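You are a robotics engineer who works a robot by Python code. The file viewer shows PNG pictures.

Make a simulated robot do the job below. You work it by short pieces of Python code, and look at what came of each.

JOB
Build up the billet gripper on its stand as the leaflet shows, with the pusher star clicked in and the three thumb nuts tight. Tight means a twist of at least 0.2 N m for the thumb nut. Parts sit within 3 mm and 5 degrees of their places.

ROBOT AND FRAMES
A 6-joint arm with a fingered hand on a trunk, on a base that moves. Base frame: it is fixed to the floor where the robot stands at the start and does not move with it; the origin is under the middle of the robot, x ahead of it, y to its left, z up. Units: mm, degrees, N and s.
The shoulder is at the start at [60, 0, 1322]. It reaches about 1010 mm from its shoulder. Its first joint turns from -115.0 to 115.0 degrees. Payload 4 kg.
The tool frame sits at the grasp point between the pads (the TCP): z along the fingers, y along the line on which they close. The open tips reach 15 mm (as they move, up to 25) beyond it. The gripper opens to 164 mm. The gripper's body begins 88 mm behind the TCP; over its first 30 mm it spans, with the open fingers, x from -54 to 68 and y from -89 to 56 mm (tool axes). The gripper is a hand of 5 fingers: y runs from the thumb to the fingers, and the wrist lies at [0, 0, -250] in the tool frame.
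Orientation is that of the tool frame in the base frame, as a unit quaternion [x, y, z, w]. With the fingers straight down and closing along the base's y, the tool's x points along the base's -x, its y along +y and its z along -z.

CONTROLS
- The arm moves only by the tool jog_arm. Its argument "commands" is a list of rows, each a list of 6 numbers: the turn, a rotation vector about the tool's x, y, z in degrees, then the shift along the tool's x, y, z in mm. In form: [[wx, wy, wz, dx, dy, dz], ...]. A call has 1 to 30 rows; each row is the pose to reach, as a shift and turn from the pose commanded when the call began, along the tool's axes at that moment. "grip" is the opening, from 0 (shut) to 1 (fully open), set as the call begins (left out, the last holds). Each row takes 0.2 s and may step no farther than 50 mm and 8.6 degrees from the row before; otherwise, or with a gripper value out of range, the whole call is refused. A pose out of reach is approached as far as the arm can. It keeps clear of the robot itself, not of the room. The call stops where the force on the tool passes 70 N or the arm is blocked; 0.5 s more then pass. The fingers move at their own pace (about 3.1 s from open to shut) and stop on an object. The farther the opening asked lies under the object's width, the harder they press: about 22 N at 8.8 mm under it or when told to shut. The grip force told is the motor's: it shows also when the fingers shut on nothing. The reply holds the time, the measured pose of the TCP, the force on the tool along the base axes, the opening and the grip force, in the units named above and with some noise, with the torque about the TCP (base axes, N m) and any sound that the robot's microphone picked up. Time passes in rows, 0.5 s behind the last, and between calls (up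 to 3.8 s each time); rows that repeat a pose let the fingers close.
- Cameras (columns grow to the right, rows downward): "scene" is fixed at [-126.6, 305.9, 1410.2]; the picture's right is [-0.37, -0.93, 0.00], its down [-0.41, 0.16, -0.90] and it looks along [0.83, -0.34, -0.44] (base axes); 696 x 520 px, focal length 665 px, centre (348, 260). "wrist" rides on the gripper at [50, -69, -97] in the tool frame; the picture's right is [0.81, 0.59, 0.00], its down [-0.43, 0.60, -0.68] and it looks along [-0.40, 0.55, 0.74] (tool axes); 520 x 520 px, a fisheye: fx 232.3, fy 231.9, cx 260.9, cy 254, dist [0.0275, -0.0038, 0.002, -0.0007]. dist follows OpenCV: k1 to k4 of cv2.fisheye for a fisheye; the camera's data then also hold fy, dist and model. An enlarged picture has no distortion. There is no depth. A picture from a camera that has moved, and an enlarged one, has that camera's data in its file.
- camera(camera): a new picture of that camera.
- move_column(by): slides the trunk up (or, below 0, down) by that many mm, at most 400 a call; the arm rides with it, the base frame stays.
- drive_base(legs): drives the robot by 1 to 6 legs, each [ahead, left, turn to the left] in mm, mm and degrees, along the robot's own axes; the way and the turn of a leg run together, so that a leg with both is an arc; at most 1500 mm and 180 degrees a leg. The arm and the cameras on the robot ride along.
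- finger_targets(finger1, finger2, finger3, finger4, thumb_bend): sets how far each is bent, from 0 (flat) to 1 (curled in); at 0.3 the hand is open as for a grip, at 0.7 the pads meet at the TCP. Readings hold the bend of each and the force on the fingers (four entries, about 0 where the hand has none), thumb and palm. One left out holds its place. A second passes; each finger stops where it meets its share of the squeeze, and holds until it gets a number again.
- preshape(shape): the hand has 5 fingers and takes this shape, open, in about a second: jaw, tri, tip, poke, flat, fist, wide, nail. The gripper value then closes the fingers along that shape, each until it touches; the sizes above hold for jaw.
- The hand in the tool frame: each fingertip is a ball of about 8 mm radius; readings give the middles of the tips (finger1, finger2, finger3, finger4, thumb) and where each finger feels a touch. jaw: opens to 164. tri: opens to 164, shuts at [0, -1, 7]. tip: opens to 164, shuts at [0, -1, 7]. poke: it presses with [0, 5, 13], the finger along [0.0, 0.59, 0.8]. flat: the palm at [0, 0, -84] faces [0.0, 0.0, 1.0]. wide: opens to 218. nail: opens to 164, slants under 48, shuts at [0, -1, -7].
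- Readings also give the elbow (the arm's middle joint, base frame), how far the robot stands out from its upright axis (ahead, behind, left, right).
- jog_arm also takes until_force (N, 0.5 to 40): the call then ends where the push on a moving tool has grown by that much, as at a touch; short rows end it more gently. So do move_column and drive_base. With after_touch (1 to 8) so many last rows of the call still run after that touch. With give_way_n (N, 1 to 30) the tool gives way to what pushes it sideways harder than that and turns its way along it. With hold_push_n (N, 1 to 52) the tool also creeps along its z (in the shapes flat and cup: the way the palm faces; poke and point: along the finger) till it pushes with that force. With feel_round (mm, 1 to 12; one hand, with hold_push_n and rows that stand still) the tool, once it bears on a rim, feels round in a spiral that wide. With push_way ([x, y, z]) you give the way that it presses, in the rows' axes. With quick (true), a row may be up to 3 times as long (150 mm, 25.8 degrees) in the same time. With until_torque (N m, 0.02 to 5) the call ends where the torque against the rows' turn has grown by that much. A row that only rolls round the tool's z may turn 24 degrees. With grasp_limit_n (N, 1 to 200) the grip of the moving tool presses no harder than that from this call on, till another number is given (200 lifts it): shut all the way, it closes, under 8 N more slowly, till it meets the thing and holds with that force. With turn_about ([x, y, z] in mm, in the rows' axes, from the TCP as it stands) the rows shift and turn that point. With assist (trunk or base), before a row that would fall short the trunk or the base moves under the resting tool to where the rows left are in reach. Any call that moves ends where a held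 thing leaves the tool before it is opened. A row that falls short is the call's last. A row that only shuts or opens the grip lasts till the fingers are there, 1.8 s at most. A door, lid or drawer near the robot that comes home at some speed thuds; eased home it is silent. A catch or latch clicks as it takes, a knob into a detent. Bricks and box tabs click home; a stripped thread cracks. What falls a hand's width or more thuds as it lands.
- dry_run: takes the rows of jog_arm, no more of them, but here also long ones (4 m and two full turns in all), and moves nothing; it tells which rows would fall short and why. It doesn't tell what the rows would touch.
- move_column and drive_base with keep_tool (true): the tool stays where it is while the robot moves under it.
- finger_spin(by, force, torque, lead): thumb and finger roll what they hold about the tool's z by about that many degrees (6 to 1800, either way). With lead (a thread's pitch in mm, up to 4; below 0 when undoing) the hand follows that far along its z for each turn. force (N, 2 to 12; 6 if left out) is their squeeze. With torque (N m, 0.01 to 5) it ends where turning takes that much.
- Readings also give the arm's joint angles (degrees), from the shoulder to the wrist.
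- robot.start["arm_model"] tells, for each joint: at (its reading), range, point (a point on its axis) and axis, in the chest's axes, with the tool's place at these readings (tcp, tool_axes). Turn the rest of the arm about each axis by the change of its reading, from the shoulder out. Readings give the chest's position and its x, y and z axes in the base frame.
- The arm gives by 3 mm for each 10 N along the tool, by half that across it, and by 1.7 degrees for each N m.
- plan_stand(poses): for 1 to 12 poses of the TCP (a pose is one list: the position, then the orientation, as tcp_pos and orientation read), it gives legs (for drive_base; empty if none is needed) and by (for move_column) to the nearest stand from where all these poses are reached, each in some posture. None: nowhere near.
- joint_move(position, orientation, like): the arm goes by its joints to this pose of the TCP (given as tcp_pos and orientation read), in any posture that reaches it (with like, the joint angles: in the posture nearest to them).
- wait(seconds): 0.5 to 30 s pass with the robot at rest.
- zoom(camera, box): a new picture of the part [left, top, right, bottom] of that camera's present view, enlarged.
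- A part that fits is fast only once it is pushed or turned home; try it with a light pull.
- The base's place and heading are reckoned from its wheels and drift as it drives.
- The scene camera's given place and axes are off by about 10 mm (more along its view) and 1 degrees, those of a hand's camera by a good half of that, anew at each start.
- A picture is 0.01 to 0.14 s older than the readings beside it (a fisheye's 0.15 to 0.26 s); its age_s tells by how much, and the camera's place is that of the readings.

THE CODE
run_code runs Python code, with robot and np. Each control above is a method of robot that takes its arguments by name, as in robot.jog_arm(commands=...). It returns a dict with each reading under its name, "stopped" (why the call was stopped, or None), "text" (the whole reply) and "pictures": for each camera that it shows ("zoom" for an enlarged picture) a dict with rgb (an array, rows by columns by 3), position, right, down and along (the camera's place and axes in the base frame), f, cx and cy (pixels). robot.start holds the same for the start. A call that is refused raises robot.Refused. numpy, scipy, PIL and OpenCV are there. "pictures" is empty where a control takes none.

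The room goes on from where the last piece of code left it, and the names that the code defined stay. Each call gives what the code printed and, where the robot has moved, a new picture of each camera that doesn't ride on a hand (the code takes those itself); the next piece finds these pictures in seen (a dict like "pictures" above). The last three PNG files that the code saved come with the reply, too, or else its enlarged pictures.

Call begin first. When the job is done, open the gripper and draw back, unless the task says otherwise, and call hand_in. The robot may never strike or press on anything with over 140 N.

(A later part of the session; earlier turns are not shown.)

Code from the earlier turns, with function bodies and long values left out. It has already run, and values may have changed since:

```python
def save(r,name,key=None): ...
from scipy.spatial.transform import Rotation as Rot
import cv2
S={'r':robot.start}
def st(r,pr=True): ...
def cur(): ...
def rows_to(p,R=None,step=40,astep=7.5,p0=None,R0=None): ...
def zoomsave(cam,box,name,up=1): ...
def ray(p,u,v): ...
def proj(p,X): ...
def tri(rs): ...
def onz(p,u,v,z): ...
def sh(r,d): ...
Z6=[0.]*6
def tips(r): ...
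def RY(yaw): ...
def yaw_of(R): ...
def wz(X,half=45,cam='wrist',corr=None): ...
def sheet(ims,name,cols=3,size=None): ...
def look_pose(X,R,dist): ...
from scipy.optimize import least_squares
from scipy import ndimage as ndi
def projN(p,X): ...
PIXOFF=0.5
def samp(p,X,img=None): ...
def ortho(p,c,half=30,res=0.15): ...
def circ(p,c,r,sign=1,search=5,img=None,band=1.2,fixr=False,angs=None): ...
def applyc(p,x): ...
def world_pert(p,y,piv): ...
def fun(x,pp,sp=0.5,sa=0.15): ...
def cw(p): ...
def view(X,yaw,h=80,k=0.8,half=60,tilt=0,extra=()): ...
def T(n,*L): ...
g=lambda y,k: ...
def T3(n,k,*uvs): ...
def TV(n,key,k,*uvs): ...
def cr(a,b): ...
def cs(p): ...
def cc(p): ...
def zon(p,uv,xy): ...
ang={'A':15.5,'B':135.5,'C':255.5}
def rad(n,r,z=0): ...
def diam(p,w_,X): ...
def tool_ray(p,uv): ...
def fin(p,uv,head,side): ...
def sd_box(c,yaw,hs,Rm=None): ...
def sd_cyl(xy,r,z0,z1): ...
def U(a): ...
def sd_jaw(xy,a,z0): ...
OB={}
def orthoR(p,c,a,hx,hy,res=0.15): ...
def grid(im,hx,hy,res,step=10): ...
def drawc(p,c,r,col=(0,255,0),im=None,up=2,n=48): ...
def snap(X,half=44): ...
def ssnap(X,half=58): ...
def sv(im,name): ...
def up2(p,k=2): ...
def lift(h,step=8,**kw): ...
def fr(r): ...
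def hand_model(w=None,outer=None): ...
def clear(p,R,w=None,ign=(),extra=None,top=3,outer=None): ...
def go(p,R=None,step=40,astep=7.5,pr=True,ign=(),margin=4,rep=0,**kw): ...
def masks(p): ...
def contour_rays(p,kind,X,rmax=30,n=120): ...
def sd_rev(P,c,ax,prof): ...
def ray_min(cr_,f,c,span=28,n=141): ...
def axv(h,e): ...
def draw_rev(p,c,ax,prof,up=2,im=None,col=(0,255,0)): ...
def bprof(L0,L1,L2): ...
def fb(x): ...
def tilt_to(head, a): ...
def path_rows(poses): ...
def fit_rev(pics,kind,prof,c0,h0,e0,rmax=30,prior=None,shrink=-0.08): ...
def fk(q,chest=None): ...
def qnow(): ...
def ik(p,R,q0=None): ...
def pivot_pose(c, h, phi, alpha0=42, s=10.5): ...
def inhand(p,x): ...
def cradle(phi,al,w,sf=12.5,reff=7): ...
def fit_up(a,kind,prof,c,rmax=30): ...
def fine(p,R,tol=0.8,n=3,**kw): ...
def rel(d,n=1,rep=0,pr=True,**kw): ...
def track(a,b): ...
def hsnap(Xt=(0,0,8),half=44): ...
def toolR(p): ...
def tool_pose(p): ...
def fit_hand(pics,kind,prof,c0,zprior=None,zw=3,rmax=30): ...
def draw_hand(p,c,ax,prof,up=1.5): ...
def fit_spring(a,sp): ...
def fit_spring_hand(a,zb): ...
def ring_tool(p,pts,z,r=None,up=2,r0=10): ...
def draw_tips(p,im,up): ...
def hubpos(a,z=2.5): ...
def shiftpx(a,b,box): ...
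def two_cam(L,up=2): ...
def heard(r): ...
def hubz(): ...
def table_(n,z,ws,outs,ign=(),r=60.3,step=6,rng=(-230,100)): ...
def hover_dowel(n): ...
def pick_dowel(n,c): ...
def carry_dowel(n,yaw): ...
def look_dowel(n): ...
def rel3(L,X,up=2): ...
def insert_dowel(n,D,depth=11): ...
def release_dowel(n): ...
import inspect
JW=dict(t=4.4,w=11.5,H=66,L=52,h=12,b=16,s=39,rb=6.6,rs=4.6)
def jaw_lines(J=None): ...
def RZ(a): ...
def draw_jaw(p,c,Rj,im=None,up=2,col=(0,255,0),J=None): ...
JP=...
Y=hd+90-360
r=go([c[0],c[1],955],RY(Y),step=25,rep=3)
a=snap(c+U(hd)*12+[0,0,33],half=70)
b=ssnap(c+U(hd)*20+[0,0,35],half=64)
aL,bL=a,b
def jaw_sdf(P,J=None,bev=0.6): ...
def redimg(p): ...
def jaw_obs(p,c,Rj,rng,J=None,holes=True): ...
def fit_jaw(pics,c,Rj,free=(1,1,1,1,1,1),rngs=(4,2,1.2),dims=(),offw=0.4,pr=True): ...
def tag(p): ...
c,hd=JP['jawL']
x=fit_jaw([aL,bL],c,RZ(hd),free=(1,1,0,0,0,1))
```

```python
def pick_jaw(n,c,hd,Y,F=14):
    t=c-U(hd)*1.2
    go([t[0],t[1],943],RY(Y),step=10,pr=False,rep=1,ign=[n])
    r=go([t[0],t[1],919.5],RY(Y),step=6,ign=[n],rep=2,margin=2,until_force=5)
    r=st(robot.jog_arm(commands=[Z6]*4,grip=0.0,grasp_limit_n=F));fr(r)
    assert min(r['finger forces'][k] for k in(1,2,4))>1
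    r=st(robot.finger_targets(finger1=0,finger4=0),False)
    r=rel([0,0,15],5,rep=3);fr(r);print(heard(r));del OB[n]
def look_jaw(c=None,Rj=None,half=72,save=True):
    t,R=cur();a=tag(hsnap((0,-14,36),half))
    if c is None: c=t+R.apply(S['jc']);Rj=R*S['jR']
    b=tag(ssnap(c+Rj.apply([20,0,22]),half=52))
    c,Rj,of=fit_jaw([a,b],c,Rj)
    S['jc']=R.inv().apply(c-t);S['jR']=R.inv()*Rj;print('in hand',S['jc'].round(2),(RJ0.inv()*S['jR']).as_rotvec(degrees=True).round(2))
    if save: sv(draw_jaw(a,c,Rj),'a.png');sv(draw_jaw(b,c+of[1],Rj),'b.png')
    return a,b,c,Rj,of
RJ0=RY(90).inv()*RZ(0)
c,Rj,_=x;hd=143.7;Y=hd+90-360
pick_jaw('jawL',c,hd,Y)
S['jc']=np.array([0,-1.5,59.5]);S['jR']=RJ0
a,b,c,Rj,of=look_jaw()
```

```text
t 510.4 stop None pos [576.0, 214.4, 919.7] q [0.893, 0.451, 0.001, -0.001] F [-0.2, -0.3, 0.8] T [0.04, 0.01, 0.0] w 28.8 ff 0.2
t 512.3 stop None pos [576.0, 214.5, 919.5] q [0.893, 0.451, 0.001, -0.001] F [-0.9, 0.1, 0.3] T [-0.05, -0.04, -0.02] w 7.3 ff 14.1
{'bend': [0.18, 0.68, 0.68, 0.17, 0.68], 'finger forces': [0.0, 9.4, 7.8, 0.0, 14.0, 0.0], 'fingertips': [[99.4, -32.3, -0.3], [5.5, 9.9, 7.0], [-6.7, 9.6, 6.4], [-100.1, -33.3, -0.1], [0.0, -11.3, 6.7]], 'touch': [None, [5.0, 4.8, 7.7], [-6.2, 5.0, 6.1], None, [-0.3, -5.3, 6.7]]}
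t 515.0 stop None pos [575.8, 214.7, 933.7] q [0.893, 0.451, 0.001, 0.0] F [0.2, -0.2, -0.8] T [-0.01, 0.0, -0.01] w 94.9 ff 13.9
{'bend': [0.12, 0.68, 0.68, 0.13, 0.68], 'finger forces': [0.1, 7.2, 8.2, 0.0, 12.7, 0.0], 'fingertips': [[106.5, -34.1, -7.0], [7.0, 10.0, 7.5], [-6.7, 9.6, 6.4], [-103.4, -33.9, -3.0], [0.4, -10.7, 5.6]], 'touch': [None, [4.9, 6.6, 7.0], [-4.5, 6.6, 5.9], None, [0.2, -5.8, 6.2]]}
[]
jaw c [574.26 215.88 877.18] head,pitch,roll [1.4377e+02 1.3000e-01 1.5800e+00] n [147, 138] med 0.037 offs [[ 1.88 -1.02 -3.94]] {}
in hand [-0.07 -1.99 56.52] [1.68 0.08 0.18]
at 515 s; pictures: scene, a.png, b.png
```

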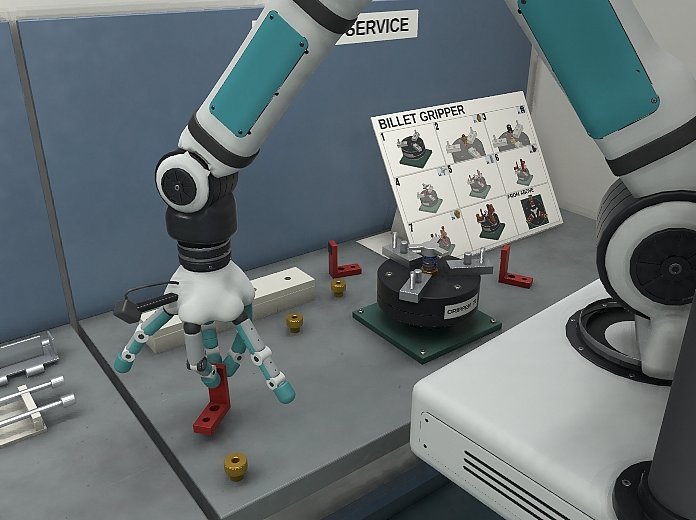

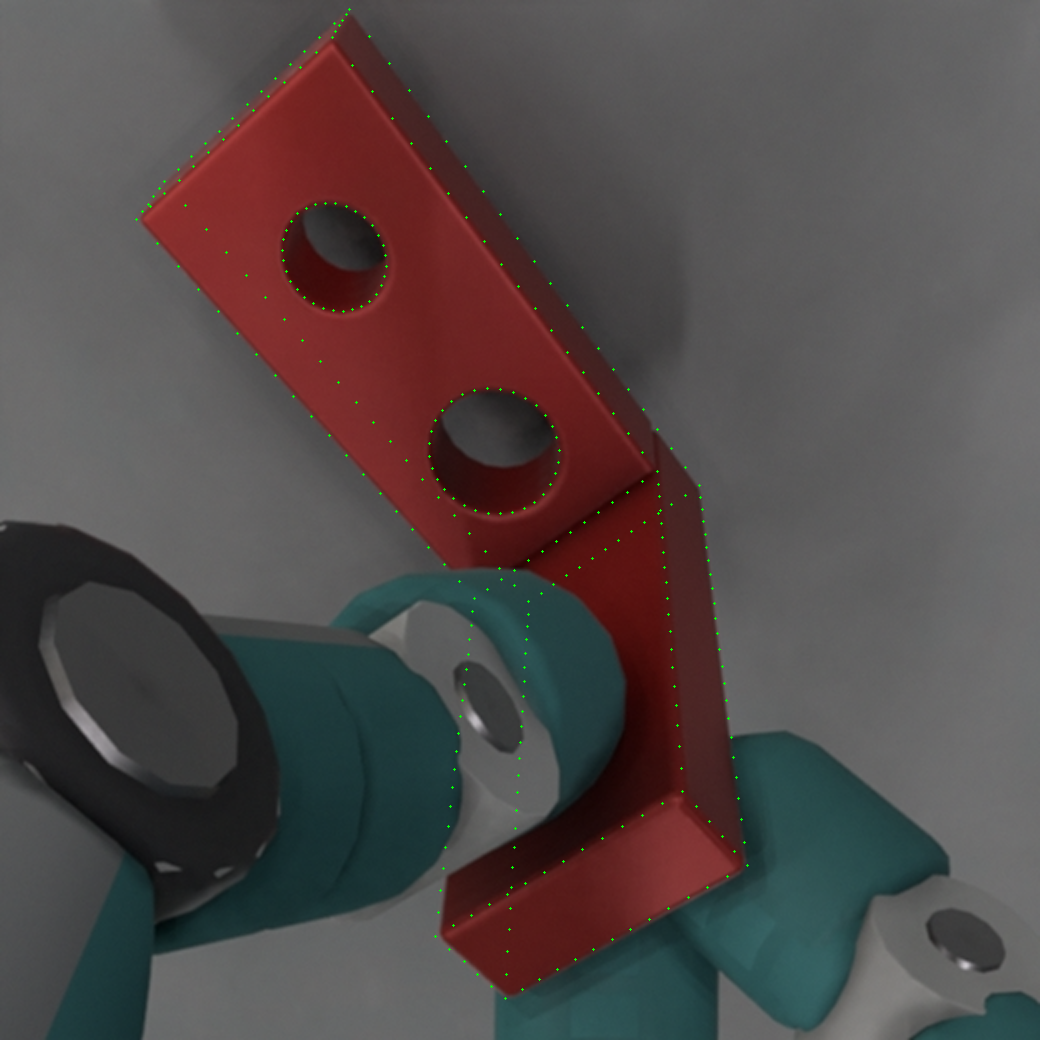

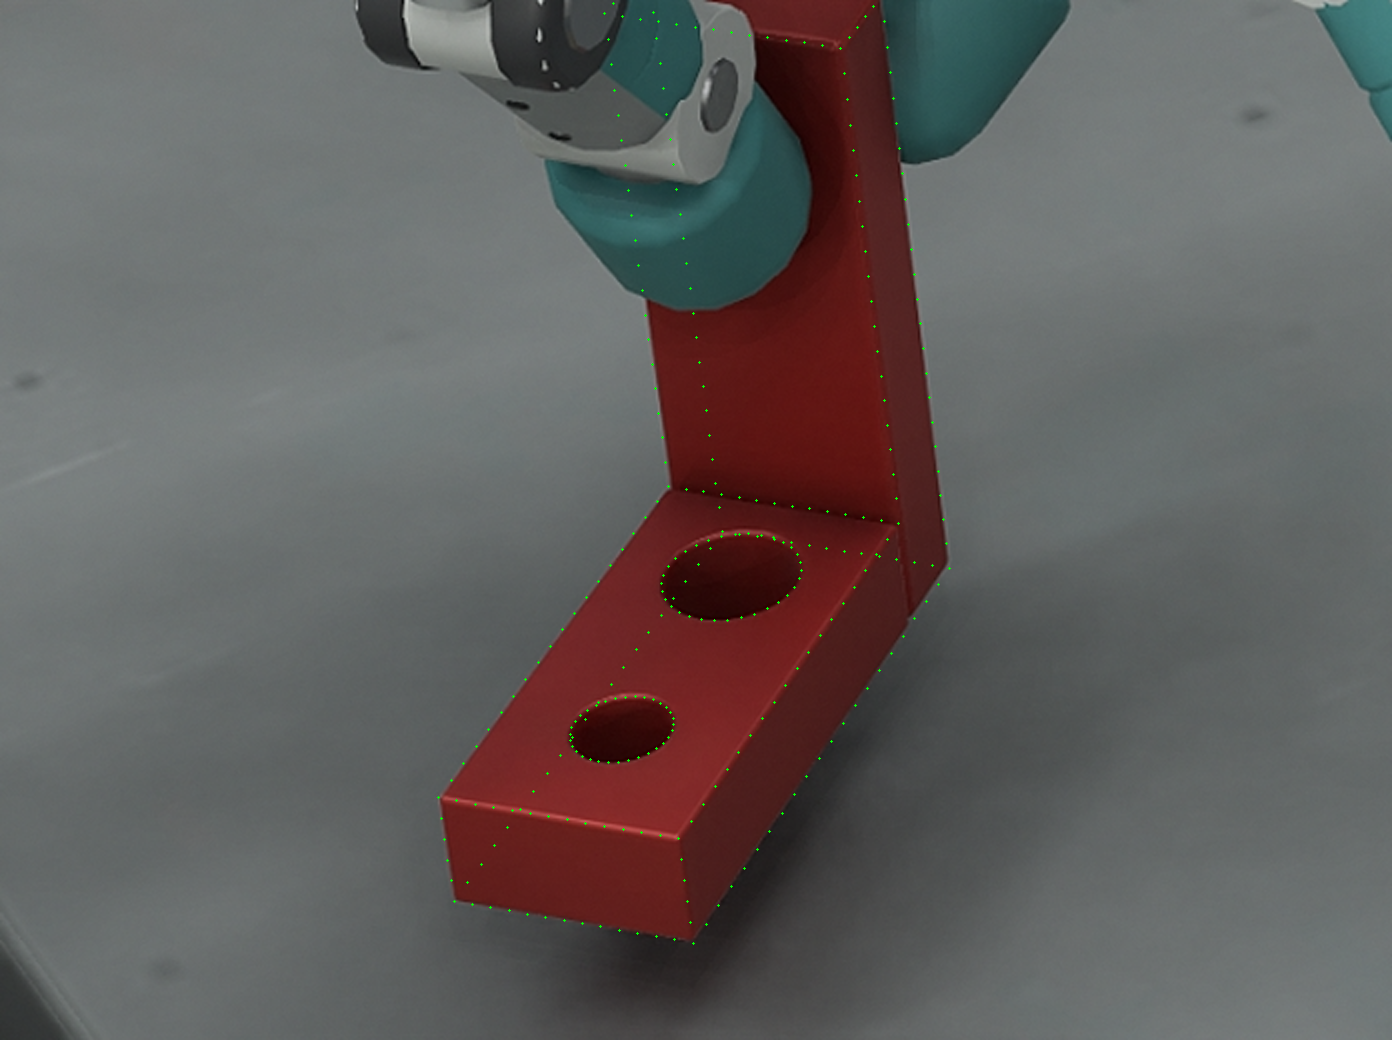

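```python
JX=np.array([[0,y,z,7] for y in(-2,) for z in(20,30,40,52)]+[[x,y,53,6.5] for x in(-6,6) for y in(-2,-14,-26,-38,-48)],float)
S['extra']=JX
p,R=cur();go([p[0],p[1],1000],R,step=12,pr=False);go([p[0],p[1],1090],R,step=15,pr=False)
r=go([660,60,1090],RY(-10),step=15,astep=6,pr=False);print(r['joints'] if 'joints' in r else r.keys())
u=rad('A',44.5,1090)
print(robot.dry_run(commands=rows_to(u,RY(105.5),15,6))['text'][:600])
```

```text
dict_keys(['stopped', 'text', 'clock', 'tcp_pos', 'orientation', 'force', 'ft_torque', 'grip_width', 'finger_force', 'shape', 'bend', 'finger forces', 'fingertips', 'touch', 'joint angles', 'elbow', "joints allow a turn about the tool's z of", 'trunk travel left (down, up)', 'robot x, y, heading', 'stands out', 'chest position', 'chest axes', 'pictures'])
would fall short: row 18, 19, 20 (row 18: joint 6 at its end (1 is at the shoulder); short by 9.0 mm and 5.0 degrees; another posture of the arm reaches the last pose; with assist the robot looks for a place from which the rows are in reach)
fingertips at the last pose, as now bent (base frame): [[798.0, -220.0, 1096.0], [729.0, -136.0, 1082.0], [726.0, -123.0, 1083.0], [742.0, -17.0, 1092.0], [748.0, -124.0, 1083.0]]
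at 523 s; pictures: scene
```

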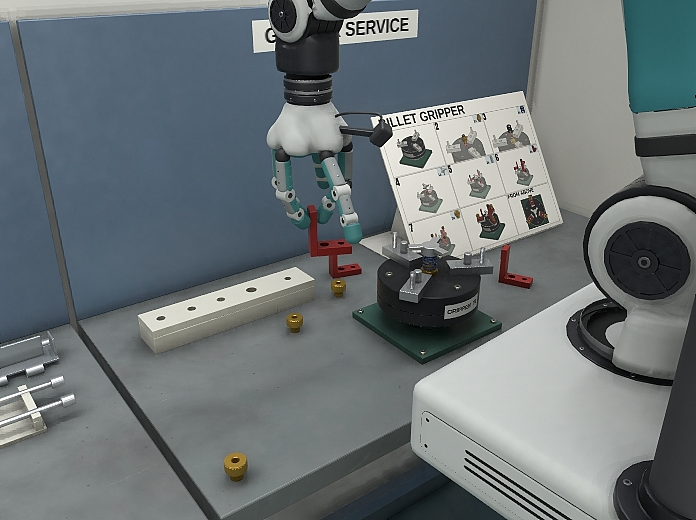

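```python
r=S['r'];print(r['joint angles'],r["joints allow a turn about the tool's z of"],r['chest position'],r['elbow'],r['trunk travel left (down, up)'])
print(robot.start['arm_model'])
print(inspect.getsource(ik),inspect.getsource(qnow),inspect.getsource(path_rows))
for z in (1075,1060,1040,1024):
    u=rad('A',44.5,z)
    print(z,robot.dry_run(commands=rows_to(u,RY(105.5),15,6))['text'].split('\n')[0][:300])
```

```text
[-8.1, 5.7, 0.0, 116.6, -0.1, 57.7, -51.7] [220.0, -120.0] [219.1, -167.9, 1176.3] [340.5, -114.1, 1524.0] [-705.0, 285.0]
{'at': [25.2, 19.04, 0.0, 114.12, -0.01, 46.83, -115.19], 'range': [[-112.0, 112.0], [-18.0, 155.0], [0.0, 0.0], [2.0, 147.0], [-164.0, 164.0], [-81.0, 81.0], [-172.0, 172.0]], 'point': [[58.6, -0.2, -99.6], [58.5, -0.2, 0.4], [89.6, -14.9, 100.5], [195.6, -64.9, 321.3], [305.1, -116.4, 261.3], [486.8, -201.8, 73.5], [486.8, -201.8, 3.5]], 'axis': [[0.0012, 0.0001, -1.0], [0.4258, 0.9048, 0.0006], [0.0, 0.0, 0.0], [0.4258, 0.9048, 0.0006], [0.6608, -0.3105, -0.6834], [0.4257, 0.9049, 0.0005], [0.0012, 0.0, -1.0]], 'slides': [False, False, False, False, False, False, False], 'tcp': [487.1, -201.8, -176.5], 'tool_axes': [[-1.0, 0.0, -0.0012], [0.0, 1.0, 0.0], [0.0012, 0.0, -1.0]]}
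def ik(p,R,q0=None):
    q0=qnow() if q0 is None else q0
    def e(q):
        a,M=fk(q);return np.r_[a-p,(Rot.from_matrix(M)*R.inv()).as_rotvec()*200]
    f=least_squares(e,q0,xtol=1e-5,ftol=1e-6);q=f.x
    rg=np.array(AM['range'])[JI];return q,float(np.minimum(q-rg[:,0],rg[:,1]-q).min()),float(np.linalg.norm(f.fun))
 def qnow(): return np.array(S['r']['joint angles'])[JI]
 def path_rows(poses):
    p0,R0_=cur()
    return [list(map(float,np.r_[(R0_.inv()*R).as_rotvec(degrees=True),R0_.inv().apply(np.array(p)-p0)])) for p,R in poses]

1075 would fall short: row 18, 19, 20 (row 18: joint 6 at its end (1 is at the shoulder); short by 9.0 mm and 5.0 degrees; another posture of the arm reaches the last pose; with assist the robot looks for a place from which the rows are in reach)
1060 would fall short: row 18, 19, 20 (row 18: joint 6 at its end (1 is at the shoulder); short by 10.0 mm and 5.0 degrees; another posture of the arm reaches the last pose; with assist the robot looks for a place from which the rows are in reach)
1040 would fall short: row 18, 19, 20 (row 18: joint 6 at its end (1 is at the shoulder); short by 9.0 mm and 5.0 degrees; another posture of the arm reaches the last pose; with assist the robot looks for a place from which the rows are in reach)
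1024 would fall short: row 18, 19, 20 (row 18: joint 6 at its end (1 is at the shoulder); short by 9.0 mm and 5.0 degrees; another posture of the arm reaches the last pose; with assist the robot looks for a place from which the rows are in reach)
at 523 s; pictures: scene
```

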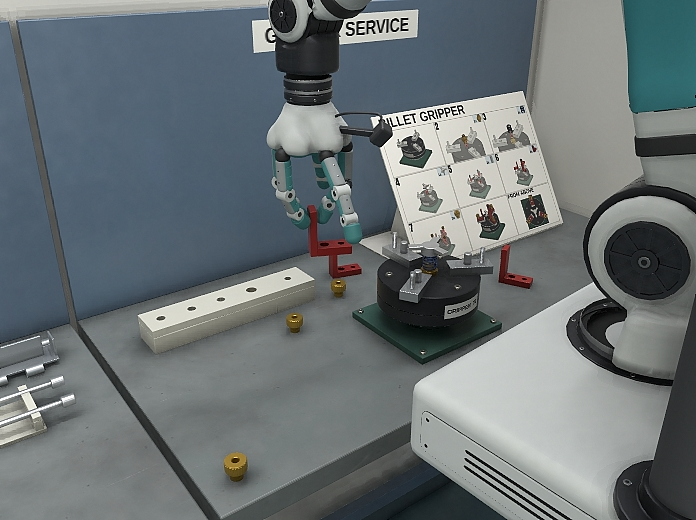

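```python
r=go([690,0,1090],RY(-150),step=15,astep=6,pr=False);print(r['joint angles'])
u=rad('A',43.5,1085)
txt=robot.dry_run(commands=rows_to(u,RY(105.5),15,6))['text'].split('\n')[0][:300];print(txt)
if 'would fall short' not in txt:
    r=go(u,RY(105.5),step=15,astep=6,rep=2);print(r['joint angles'],r["joints allow a turn about the tool's z of"]);fr(r)
    r=go(rad('A',43.5,1062),RY(105.5),step=8,rep=3)
    a,b,c,Rj,of=look_jaw()
```

```text
[0.8, 6.7, 0.0, 115.8, 0.2, 57.5, 79.4]
every row is in reach
t 532.5 stop None pos [734.0, -128.0, 1085.4] q [0.797, -0.604, 0.004, 0.0] F [0.5, -0.1, -0.1] T [0.03, 0.04, 0.04] w 94.9 ff 14.8
[17.6, 9.4, 0.0, 112.8, -0.4, 57.4, 167.1] [0.0, -340.0]
{'bend': [0.12, 0.67, 0.68, 0.13, 0.68], 'finger forces': [0.1, 7.7, 8.5, 0.0, 12.6, 0.1], 'fingertips': [[106.5, -34.1, -7.0], [7.0, 10.0, 7.5], [-6.9, 9.7, 6.8], [-103.4, -33.9, -3.0], [0.4, -10.7, 5.6]], 'touch': [None, [5.3, 5.7, 7.1], [-4.4, 5.5, 5.7], None, [-0.1, -5.8, 6.3]]}
t 533.8 stop None pos [735.3, -125.2, 1063.2] q [0.795, -0.607, -0.002, 0.002] F [-0.4, 0.5, 0.1] T [-0.02, 0.01, -0.02] w 94.9 ff 14.3
jaw c [ 736.71 -122.97 1005.89] head,pitch,roll [15.94  0.75  2.12] n [139, 118] med 0.064 offs [[ 0.02 -0.52 -1.97]] {}
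in hand [-1.74 -2.27 57.3 ] [2.08 0.44 0.65]
at 534 s; pictures: scene, a.png, b.png
```

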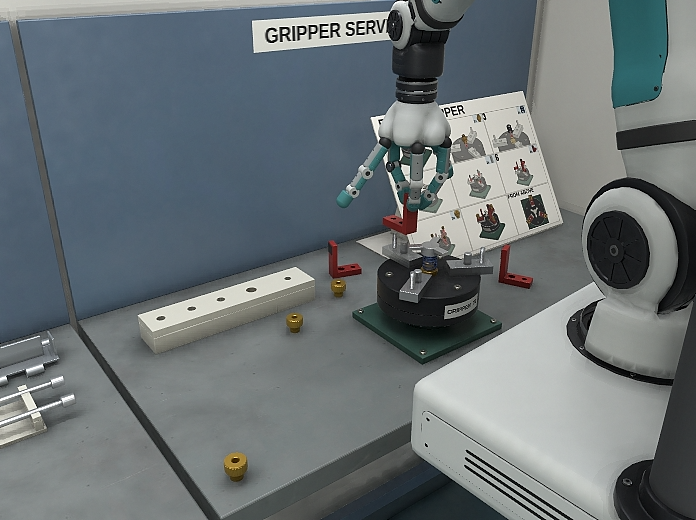

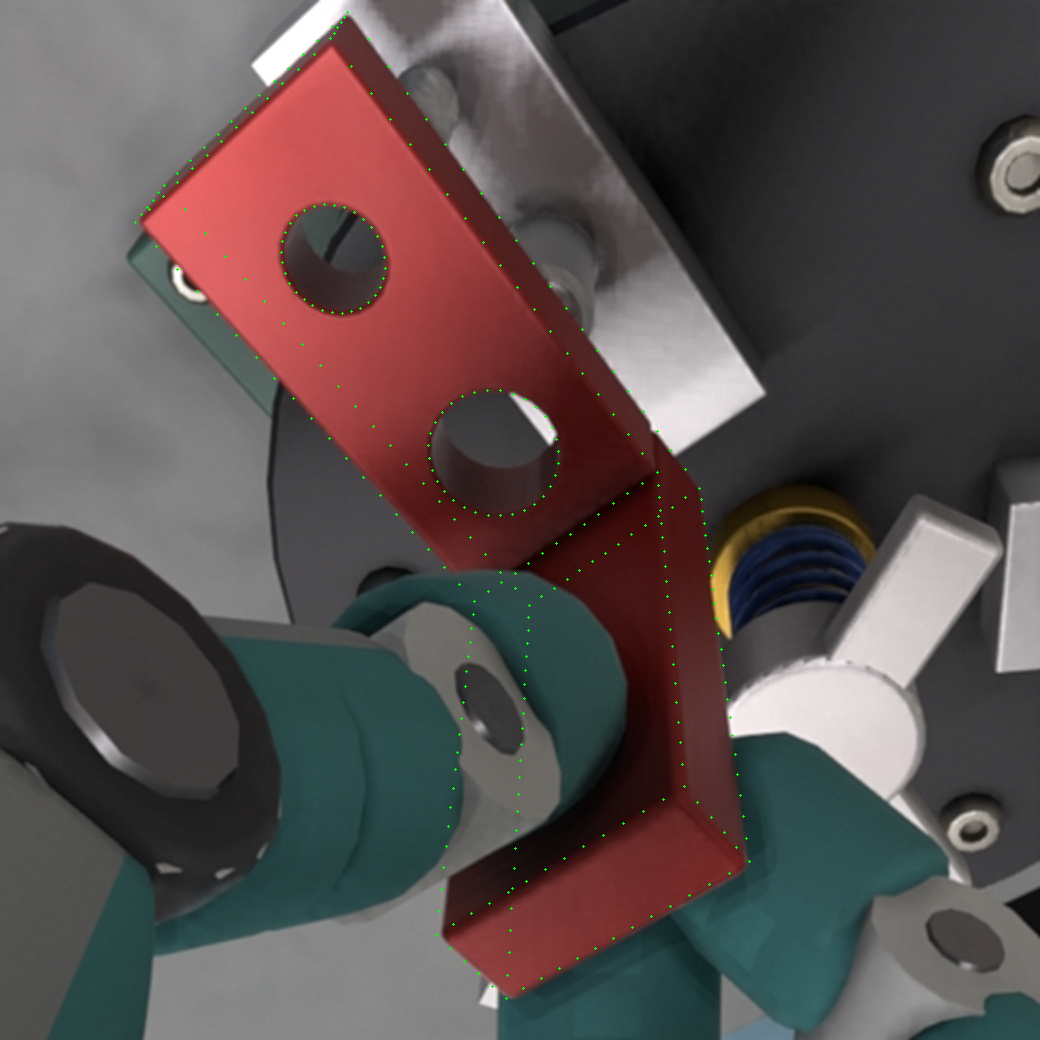

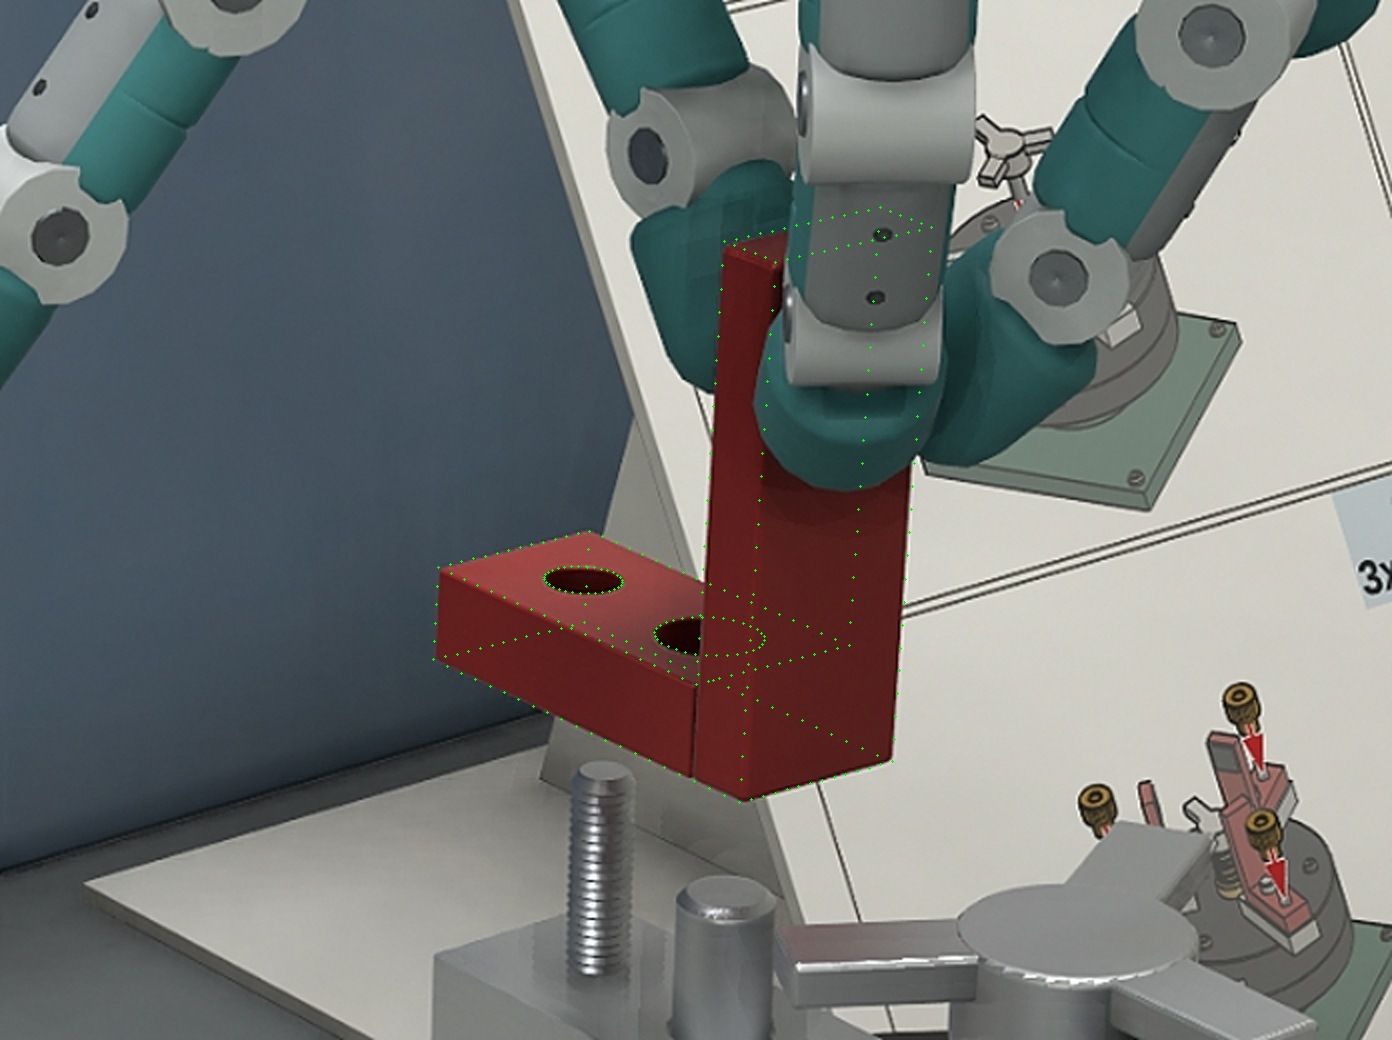

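```python
def slider_pts(n):
    a_=ang[n];e=U(a_);l=U(a_+90);P=[]
    K={k:rad(n,r,964.7)+l*s for k,(r,s) in dict(ip=(30.3,14),im=(30.3,-14),op=(98.3,14),om=(98.3,-14)).items()}
    for k1,k2 in(('ip','im'),('im','om'),('om','op'),('op','ip')): P.append(np.linspace(K[k1],K[k2],24))
    an=np.linspace(0,2*np.pi,25);C=np.stack([np.cos(an),np.sin(an),0*an],1)
    for r,z,rr in((60.3,964.7,6.6),(60.3,982.7,5),(83.3,964.7,4),(83.3,990.7,2.9)): P.append(rad(n,r,z)+C*rr)
    return np.vstack(P),K
def draw_slider(p,n,im,off=(0,0,0),up=2):
    for q in projN(cc(p),slider_pts(n)[0]+off)*up: cv2.circle(im,(int(q[0]),int(q[1])),1,(0,200,255),-1)
    return im
def move_jaw(c,Rj,ct,Rt,n=3,rep=2,**kw):
    # rigid relative move that takes the jaw from (c,Rj) to (ct,Rt)
    p,R=cur();dR=Rt*Rj.inv();pn=ct+dR.apply(p-c);Rn=dR*R
    d=R.inv().apply(pn-p);w=(R.inv()*Rn).as_rotvec(degrees=True)
    rows=[list(map(float,np.r_[w*i/n,d*i/n])) for i in range(1,n+1)]
    return st(robot.jog_arm(commands=rows+rows[-1:]*rep,**kw))
def merge(a,b,c,of):
    A=[];B=[]
    for p,X in((a,c),(b,c+of[1])):
        v=X+[0,0,8]-np.array(cc(p)['position']);v/=np.linalg.norm(v);M=np.eye(3)-np.outer(v,v);A.append(M);B.append(M@X)
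    return np.linalg.lstsq(np.vstack(A),np.concatenate(B),rcond=None)[0]
def look_jaw2(n):
    t,R=cur();a=tag(hsnap((0,-16,46),72));c=t+R.apply(S['jc']);Rj=R*S['jR']
    b=tag(ssnap(c+Rj.apply([22,0,0]),half=46))
    c,Rj,of=fit_jaw([a,b],c,Rj)
    S['jc']=R.inv().apply(c-t);S['jR']=R.inv()*Rj;cm=merge(a,b,c,of);print('merged',cm.round(2),'to target',(cm-rad(n,44.6,964.7)).round(2))
    sv(draw_slider(a,n,draw_jaw(a,c,Rj)),'a.png');sv(draw_slider(b,n,draw_jaw(b,c+of[1],Rj)),'b.png')
    return a,b,c,Rj,of,cm
cm=merge(a,b,c,of);print(cm)
r=move_jaw(cm,Rj,rad('A',44.6,995),RZ(15.5),n=4,rep=3,until_force=4);print(r['joint angles'])
a,b,c,Rj,of,cm=look_jaw2('A')
```

```text
[ 735.8495303  -122.81436998 1004.37094037]
t 535.4 stop None pos [733.9, -128.6, 1052.1] q [0.792, -0.61, 0.017, 0.007] F [0.0, 0.5, -0.2] T [0.02, 0.02, -0.01] w 94.9 ff 14.2
[16.9, 11.6, 0.0, 115.3, -2.3, 52.1, 169.9]
jaw c [ 737.39 -129.02  996.95] head,pitch,roll [15.38 -0.02  0.13] n [124, 119] med 0.07 offs [[ 0.24  1.06 -3.24]] {}
merged [ 736.37 -127.98  994.21] to target [ 0.41 -1.1  29.51]
at 535 s; pictures: scene, a.png, b.png
```

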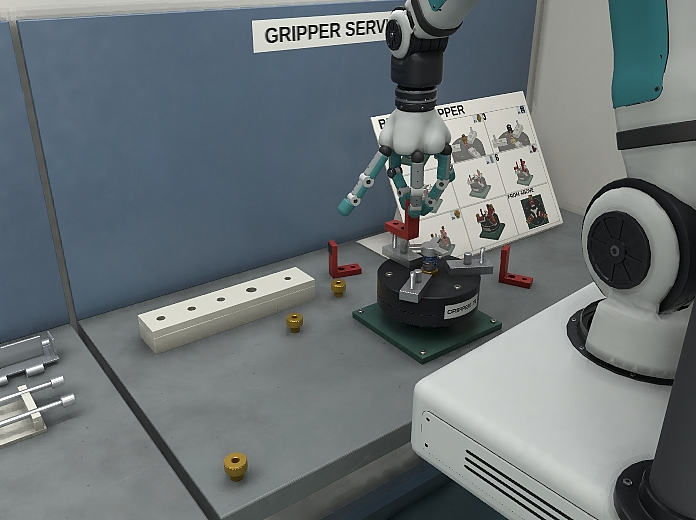

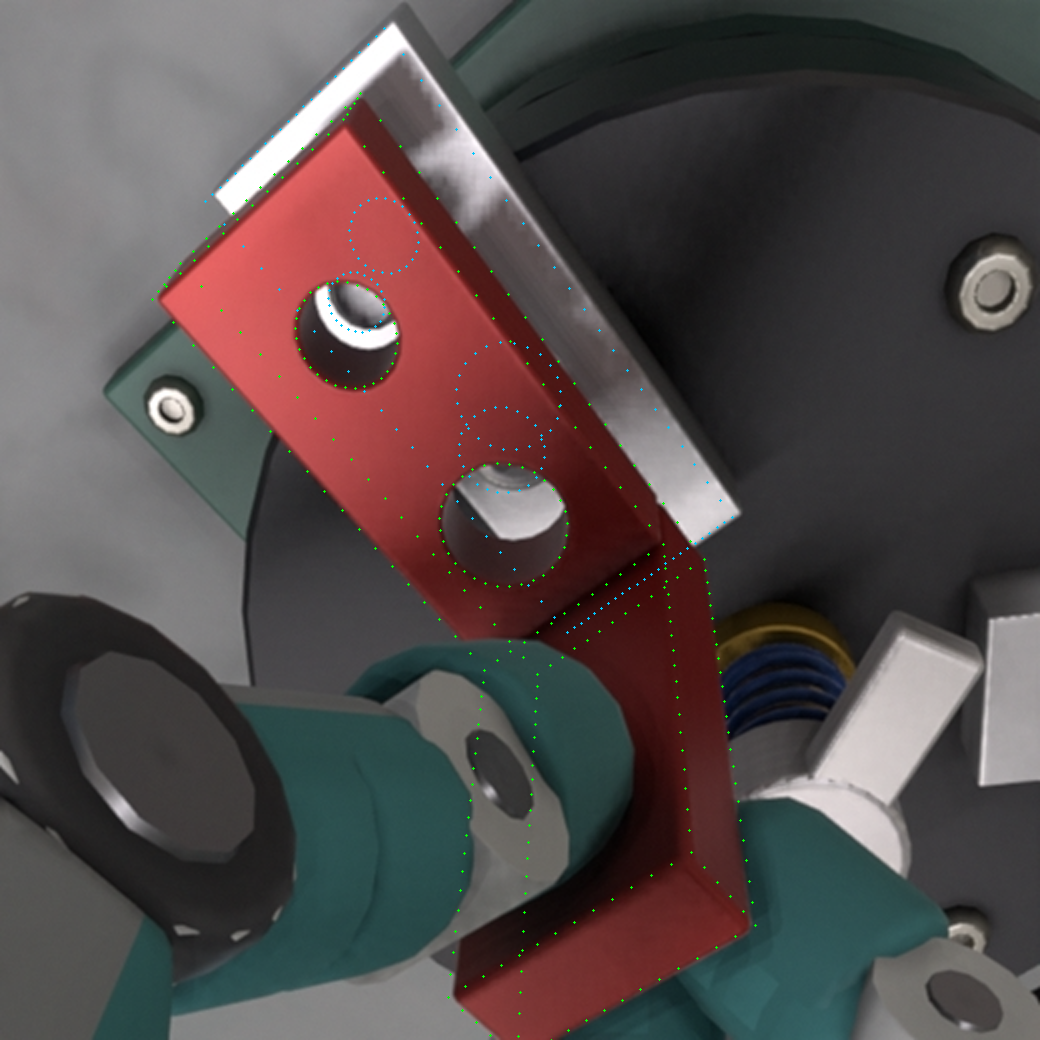

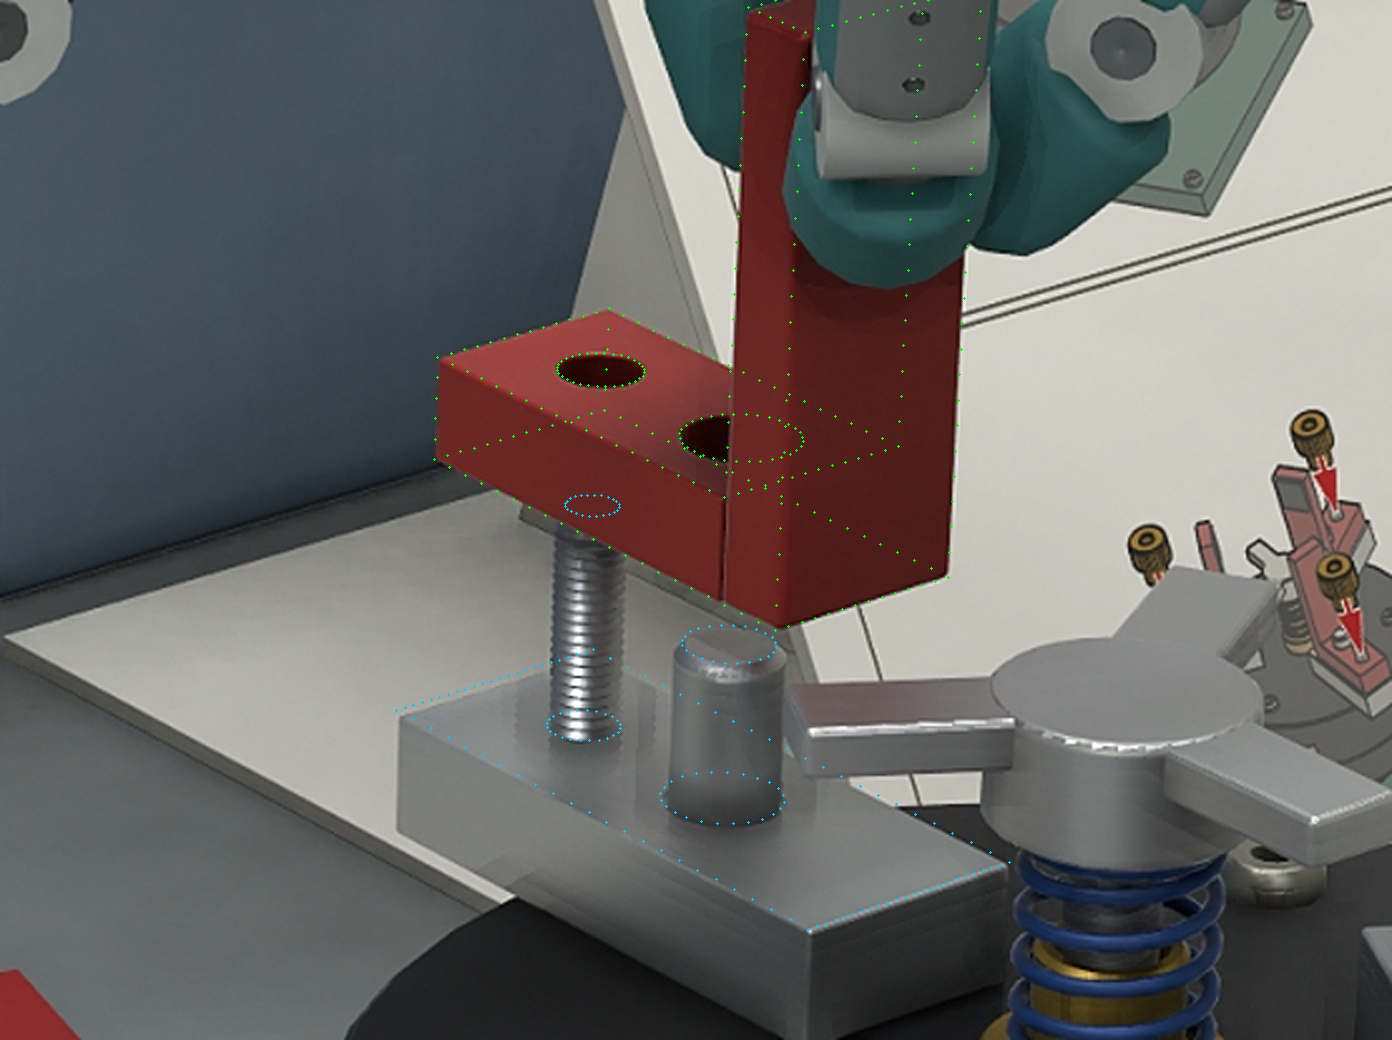

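```python
def lower_jaw(D,dz,n=20,F=4):
    p,R=cur();rows=[]
    for k in range(1,n+1):
        d=np.array([-D[0]*min(1,k/2),-D[1]*min(1,k/2),-dz*k/n]);rows.append([0,0,0,*map(float,R.inv().apply(d))])
    r=st(robot.jog_arm(commands=rows,until_force=F));fr(r);print(heard(r));return r
r=lower_jaw([0.2,-0.7],31.5,n=22)
a,b,c,Rj,of,cm=look_jaw2('A')
```

```text
t 540.7 stop stopped in row 22: the force on the tool changed by as much as was asked; the commanded pose now lies on the row's line, as far along as the tool got pos [735.0, -127.8, 1022.2] q [0.792, -0.61, 0.017, 0.007] F [0.6, -1.2, 0.6] T [0.0, 0.0, 0.0] w 94.9 ff 15.8
{'bend': [0.12, 0.68, 0.68, 0.13, 0.68], 'finger forces': [0.0, 7.8, 8.9, 0.0, 13.0, 0.0], 'fingertips': [[106.5, -34.1, -7.0], [7.0, 10.0, 7.5], [-6.9, 9.7, 6.8], [-103.4, -33.9, -3.0], [0.4, -10.7, 5.6]], 'touch': [None, [4.9, 6.1, 7.0], [-5.0, 6.2, 5.9], None, [0.2, -5.9, 6.3]]}
[]
jaw c [ 736.7  -127.77  966.01] head,pitch,roll [15.49 -0.02  0.06] n [122, 108] med 0.081 offs [[ 1.81 -0.02 -2.45]] {}
merged [ 736.26 -127.13  964.64] to target [ 0.3  -0.26 -0.06]
at 541 s; pictures: scene, a.png, b.png
```

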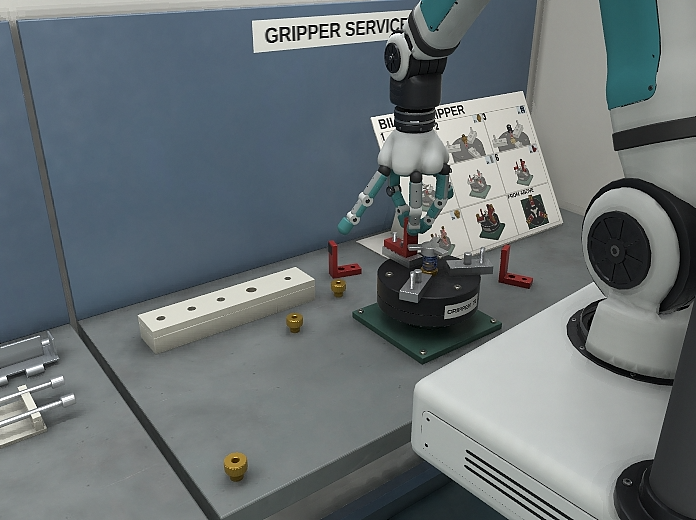

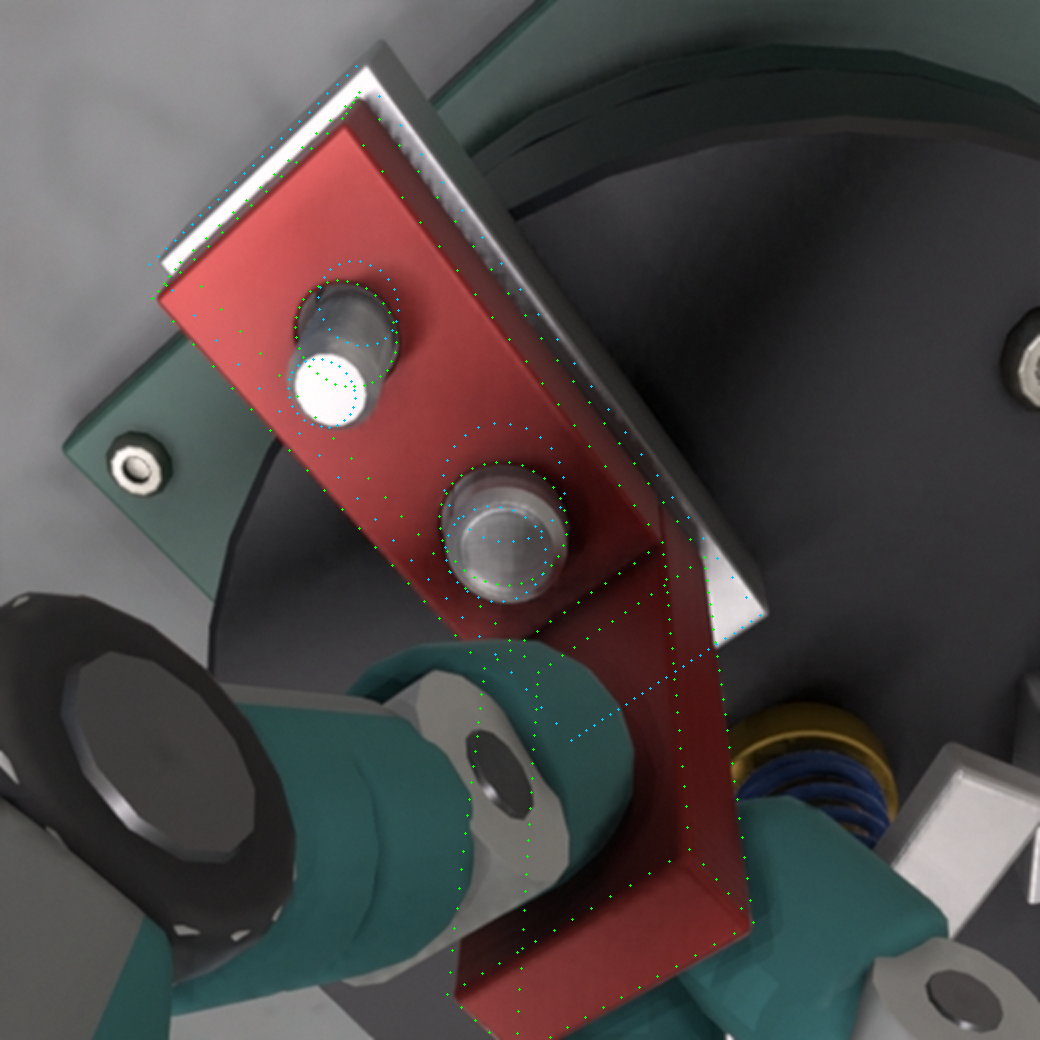

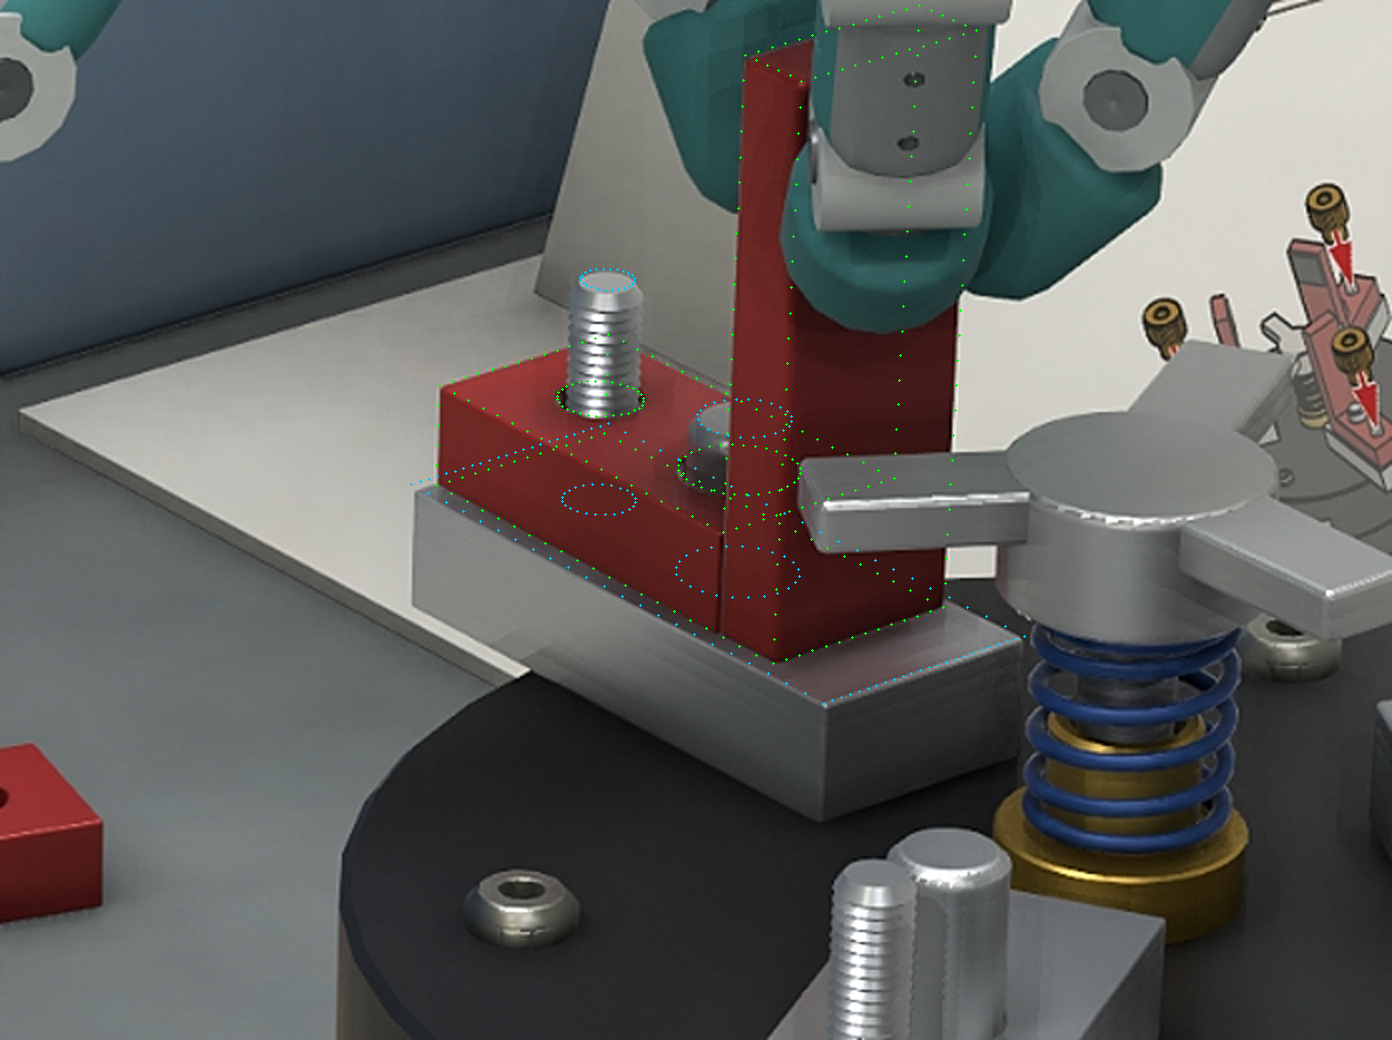

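```python
def release_jaw(n):
    r=st(robot.jog_arm(commands=[Z6]*3,grip=26/164,grasp_limit_n=14));r=st(robot.wait(seconds=0.6),False);S['extra']=None;fr(r)
    r=rel([0,0,30],5,pr=False);r=rel([0,0,30],2);print(heard(r))
    OB['J'+n]=sd_jaw(rad(n,44.6),ang[n],964.7)
release_jaw('A')
r=go([730,-170,1090],RY(-150),pr=False)
c,hd=JP['jawR'];Y=hd+90
r=go([c[0],c[1],1090],RY(Y),grip=30/164,pr=False);print(r['joint angles'])
r=go([c[0],c[1],965],RY(Y),step=25,rep=3)
a=tag(snap(c+U(hd)*12+[0,0,33],half=70));b=tag(ssnap(c+U(hd)*20+[0,0,35],half=64))
x=fit_jaw([a,b],c,RZ(hd),free=(1,1,0,0,0,1),rngs=(8,5,3,1.5))
sv(draw_jaw(a,x[0],x[1]),'a.png');sv(draw_jaw(b,x[0]+x[2][1],x[1]),'b.png')
```

```text
t 542.4 stop None pos [735.0, -127.7, 1022.1] q [0.792, -0.61, 0.017, 0.007] F [0.1, -0.2, -0.1] T [-0.03, -0.02, -0.02] w 26.2 ff 0.2
{'bend': [0.0, 0.63, 0.64, 0.09, 0.63], 'finger forces': [0.1, 0.0, 0.0, 0.0, 0.0, 0.1], 'fingertips': [[111.7, -37.1, -11.0], [12.6, 17.0, 7.5], [-11.9, 17.0, 6.0], [-107.7, -34.9, -7.2], [-0.1, -22.0, 5.9]], 'touch': None}
t 545.1 stop None pos [733.6, -128.9, 1082.2] q [0.792, -0.61, 0.017, 0.007] F [-0.2, 0.0, 0.1] T [0.0, 0.02, 0.03] w 26.2 ff 0.0
[]
[40.9, 20.9, 0.0, 96.5, -0.2, 62.5, -62.3]
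t 554.4 stop None pos [780.5, -339.1, 964.3] q [0.406, 0.914, 0.002, -0.001] F [-0.4, -0.2, -0.8] T [0.0, -0.03, 0.01] w 29.7 ff 0.0
jaw c [ 777.47 -339.34  860.  ] head,pitch,roll [-138.19    0.      0.  ] n [174, 165] med 0.109 offs [[-0.05  1.73  1.87]] {}
at 554 s; pictures: scene, a.png, b.png
```

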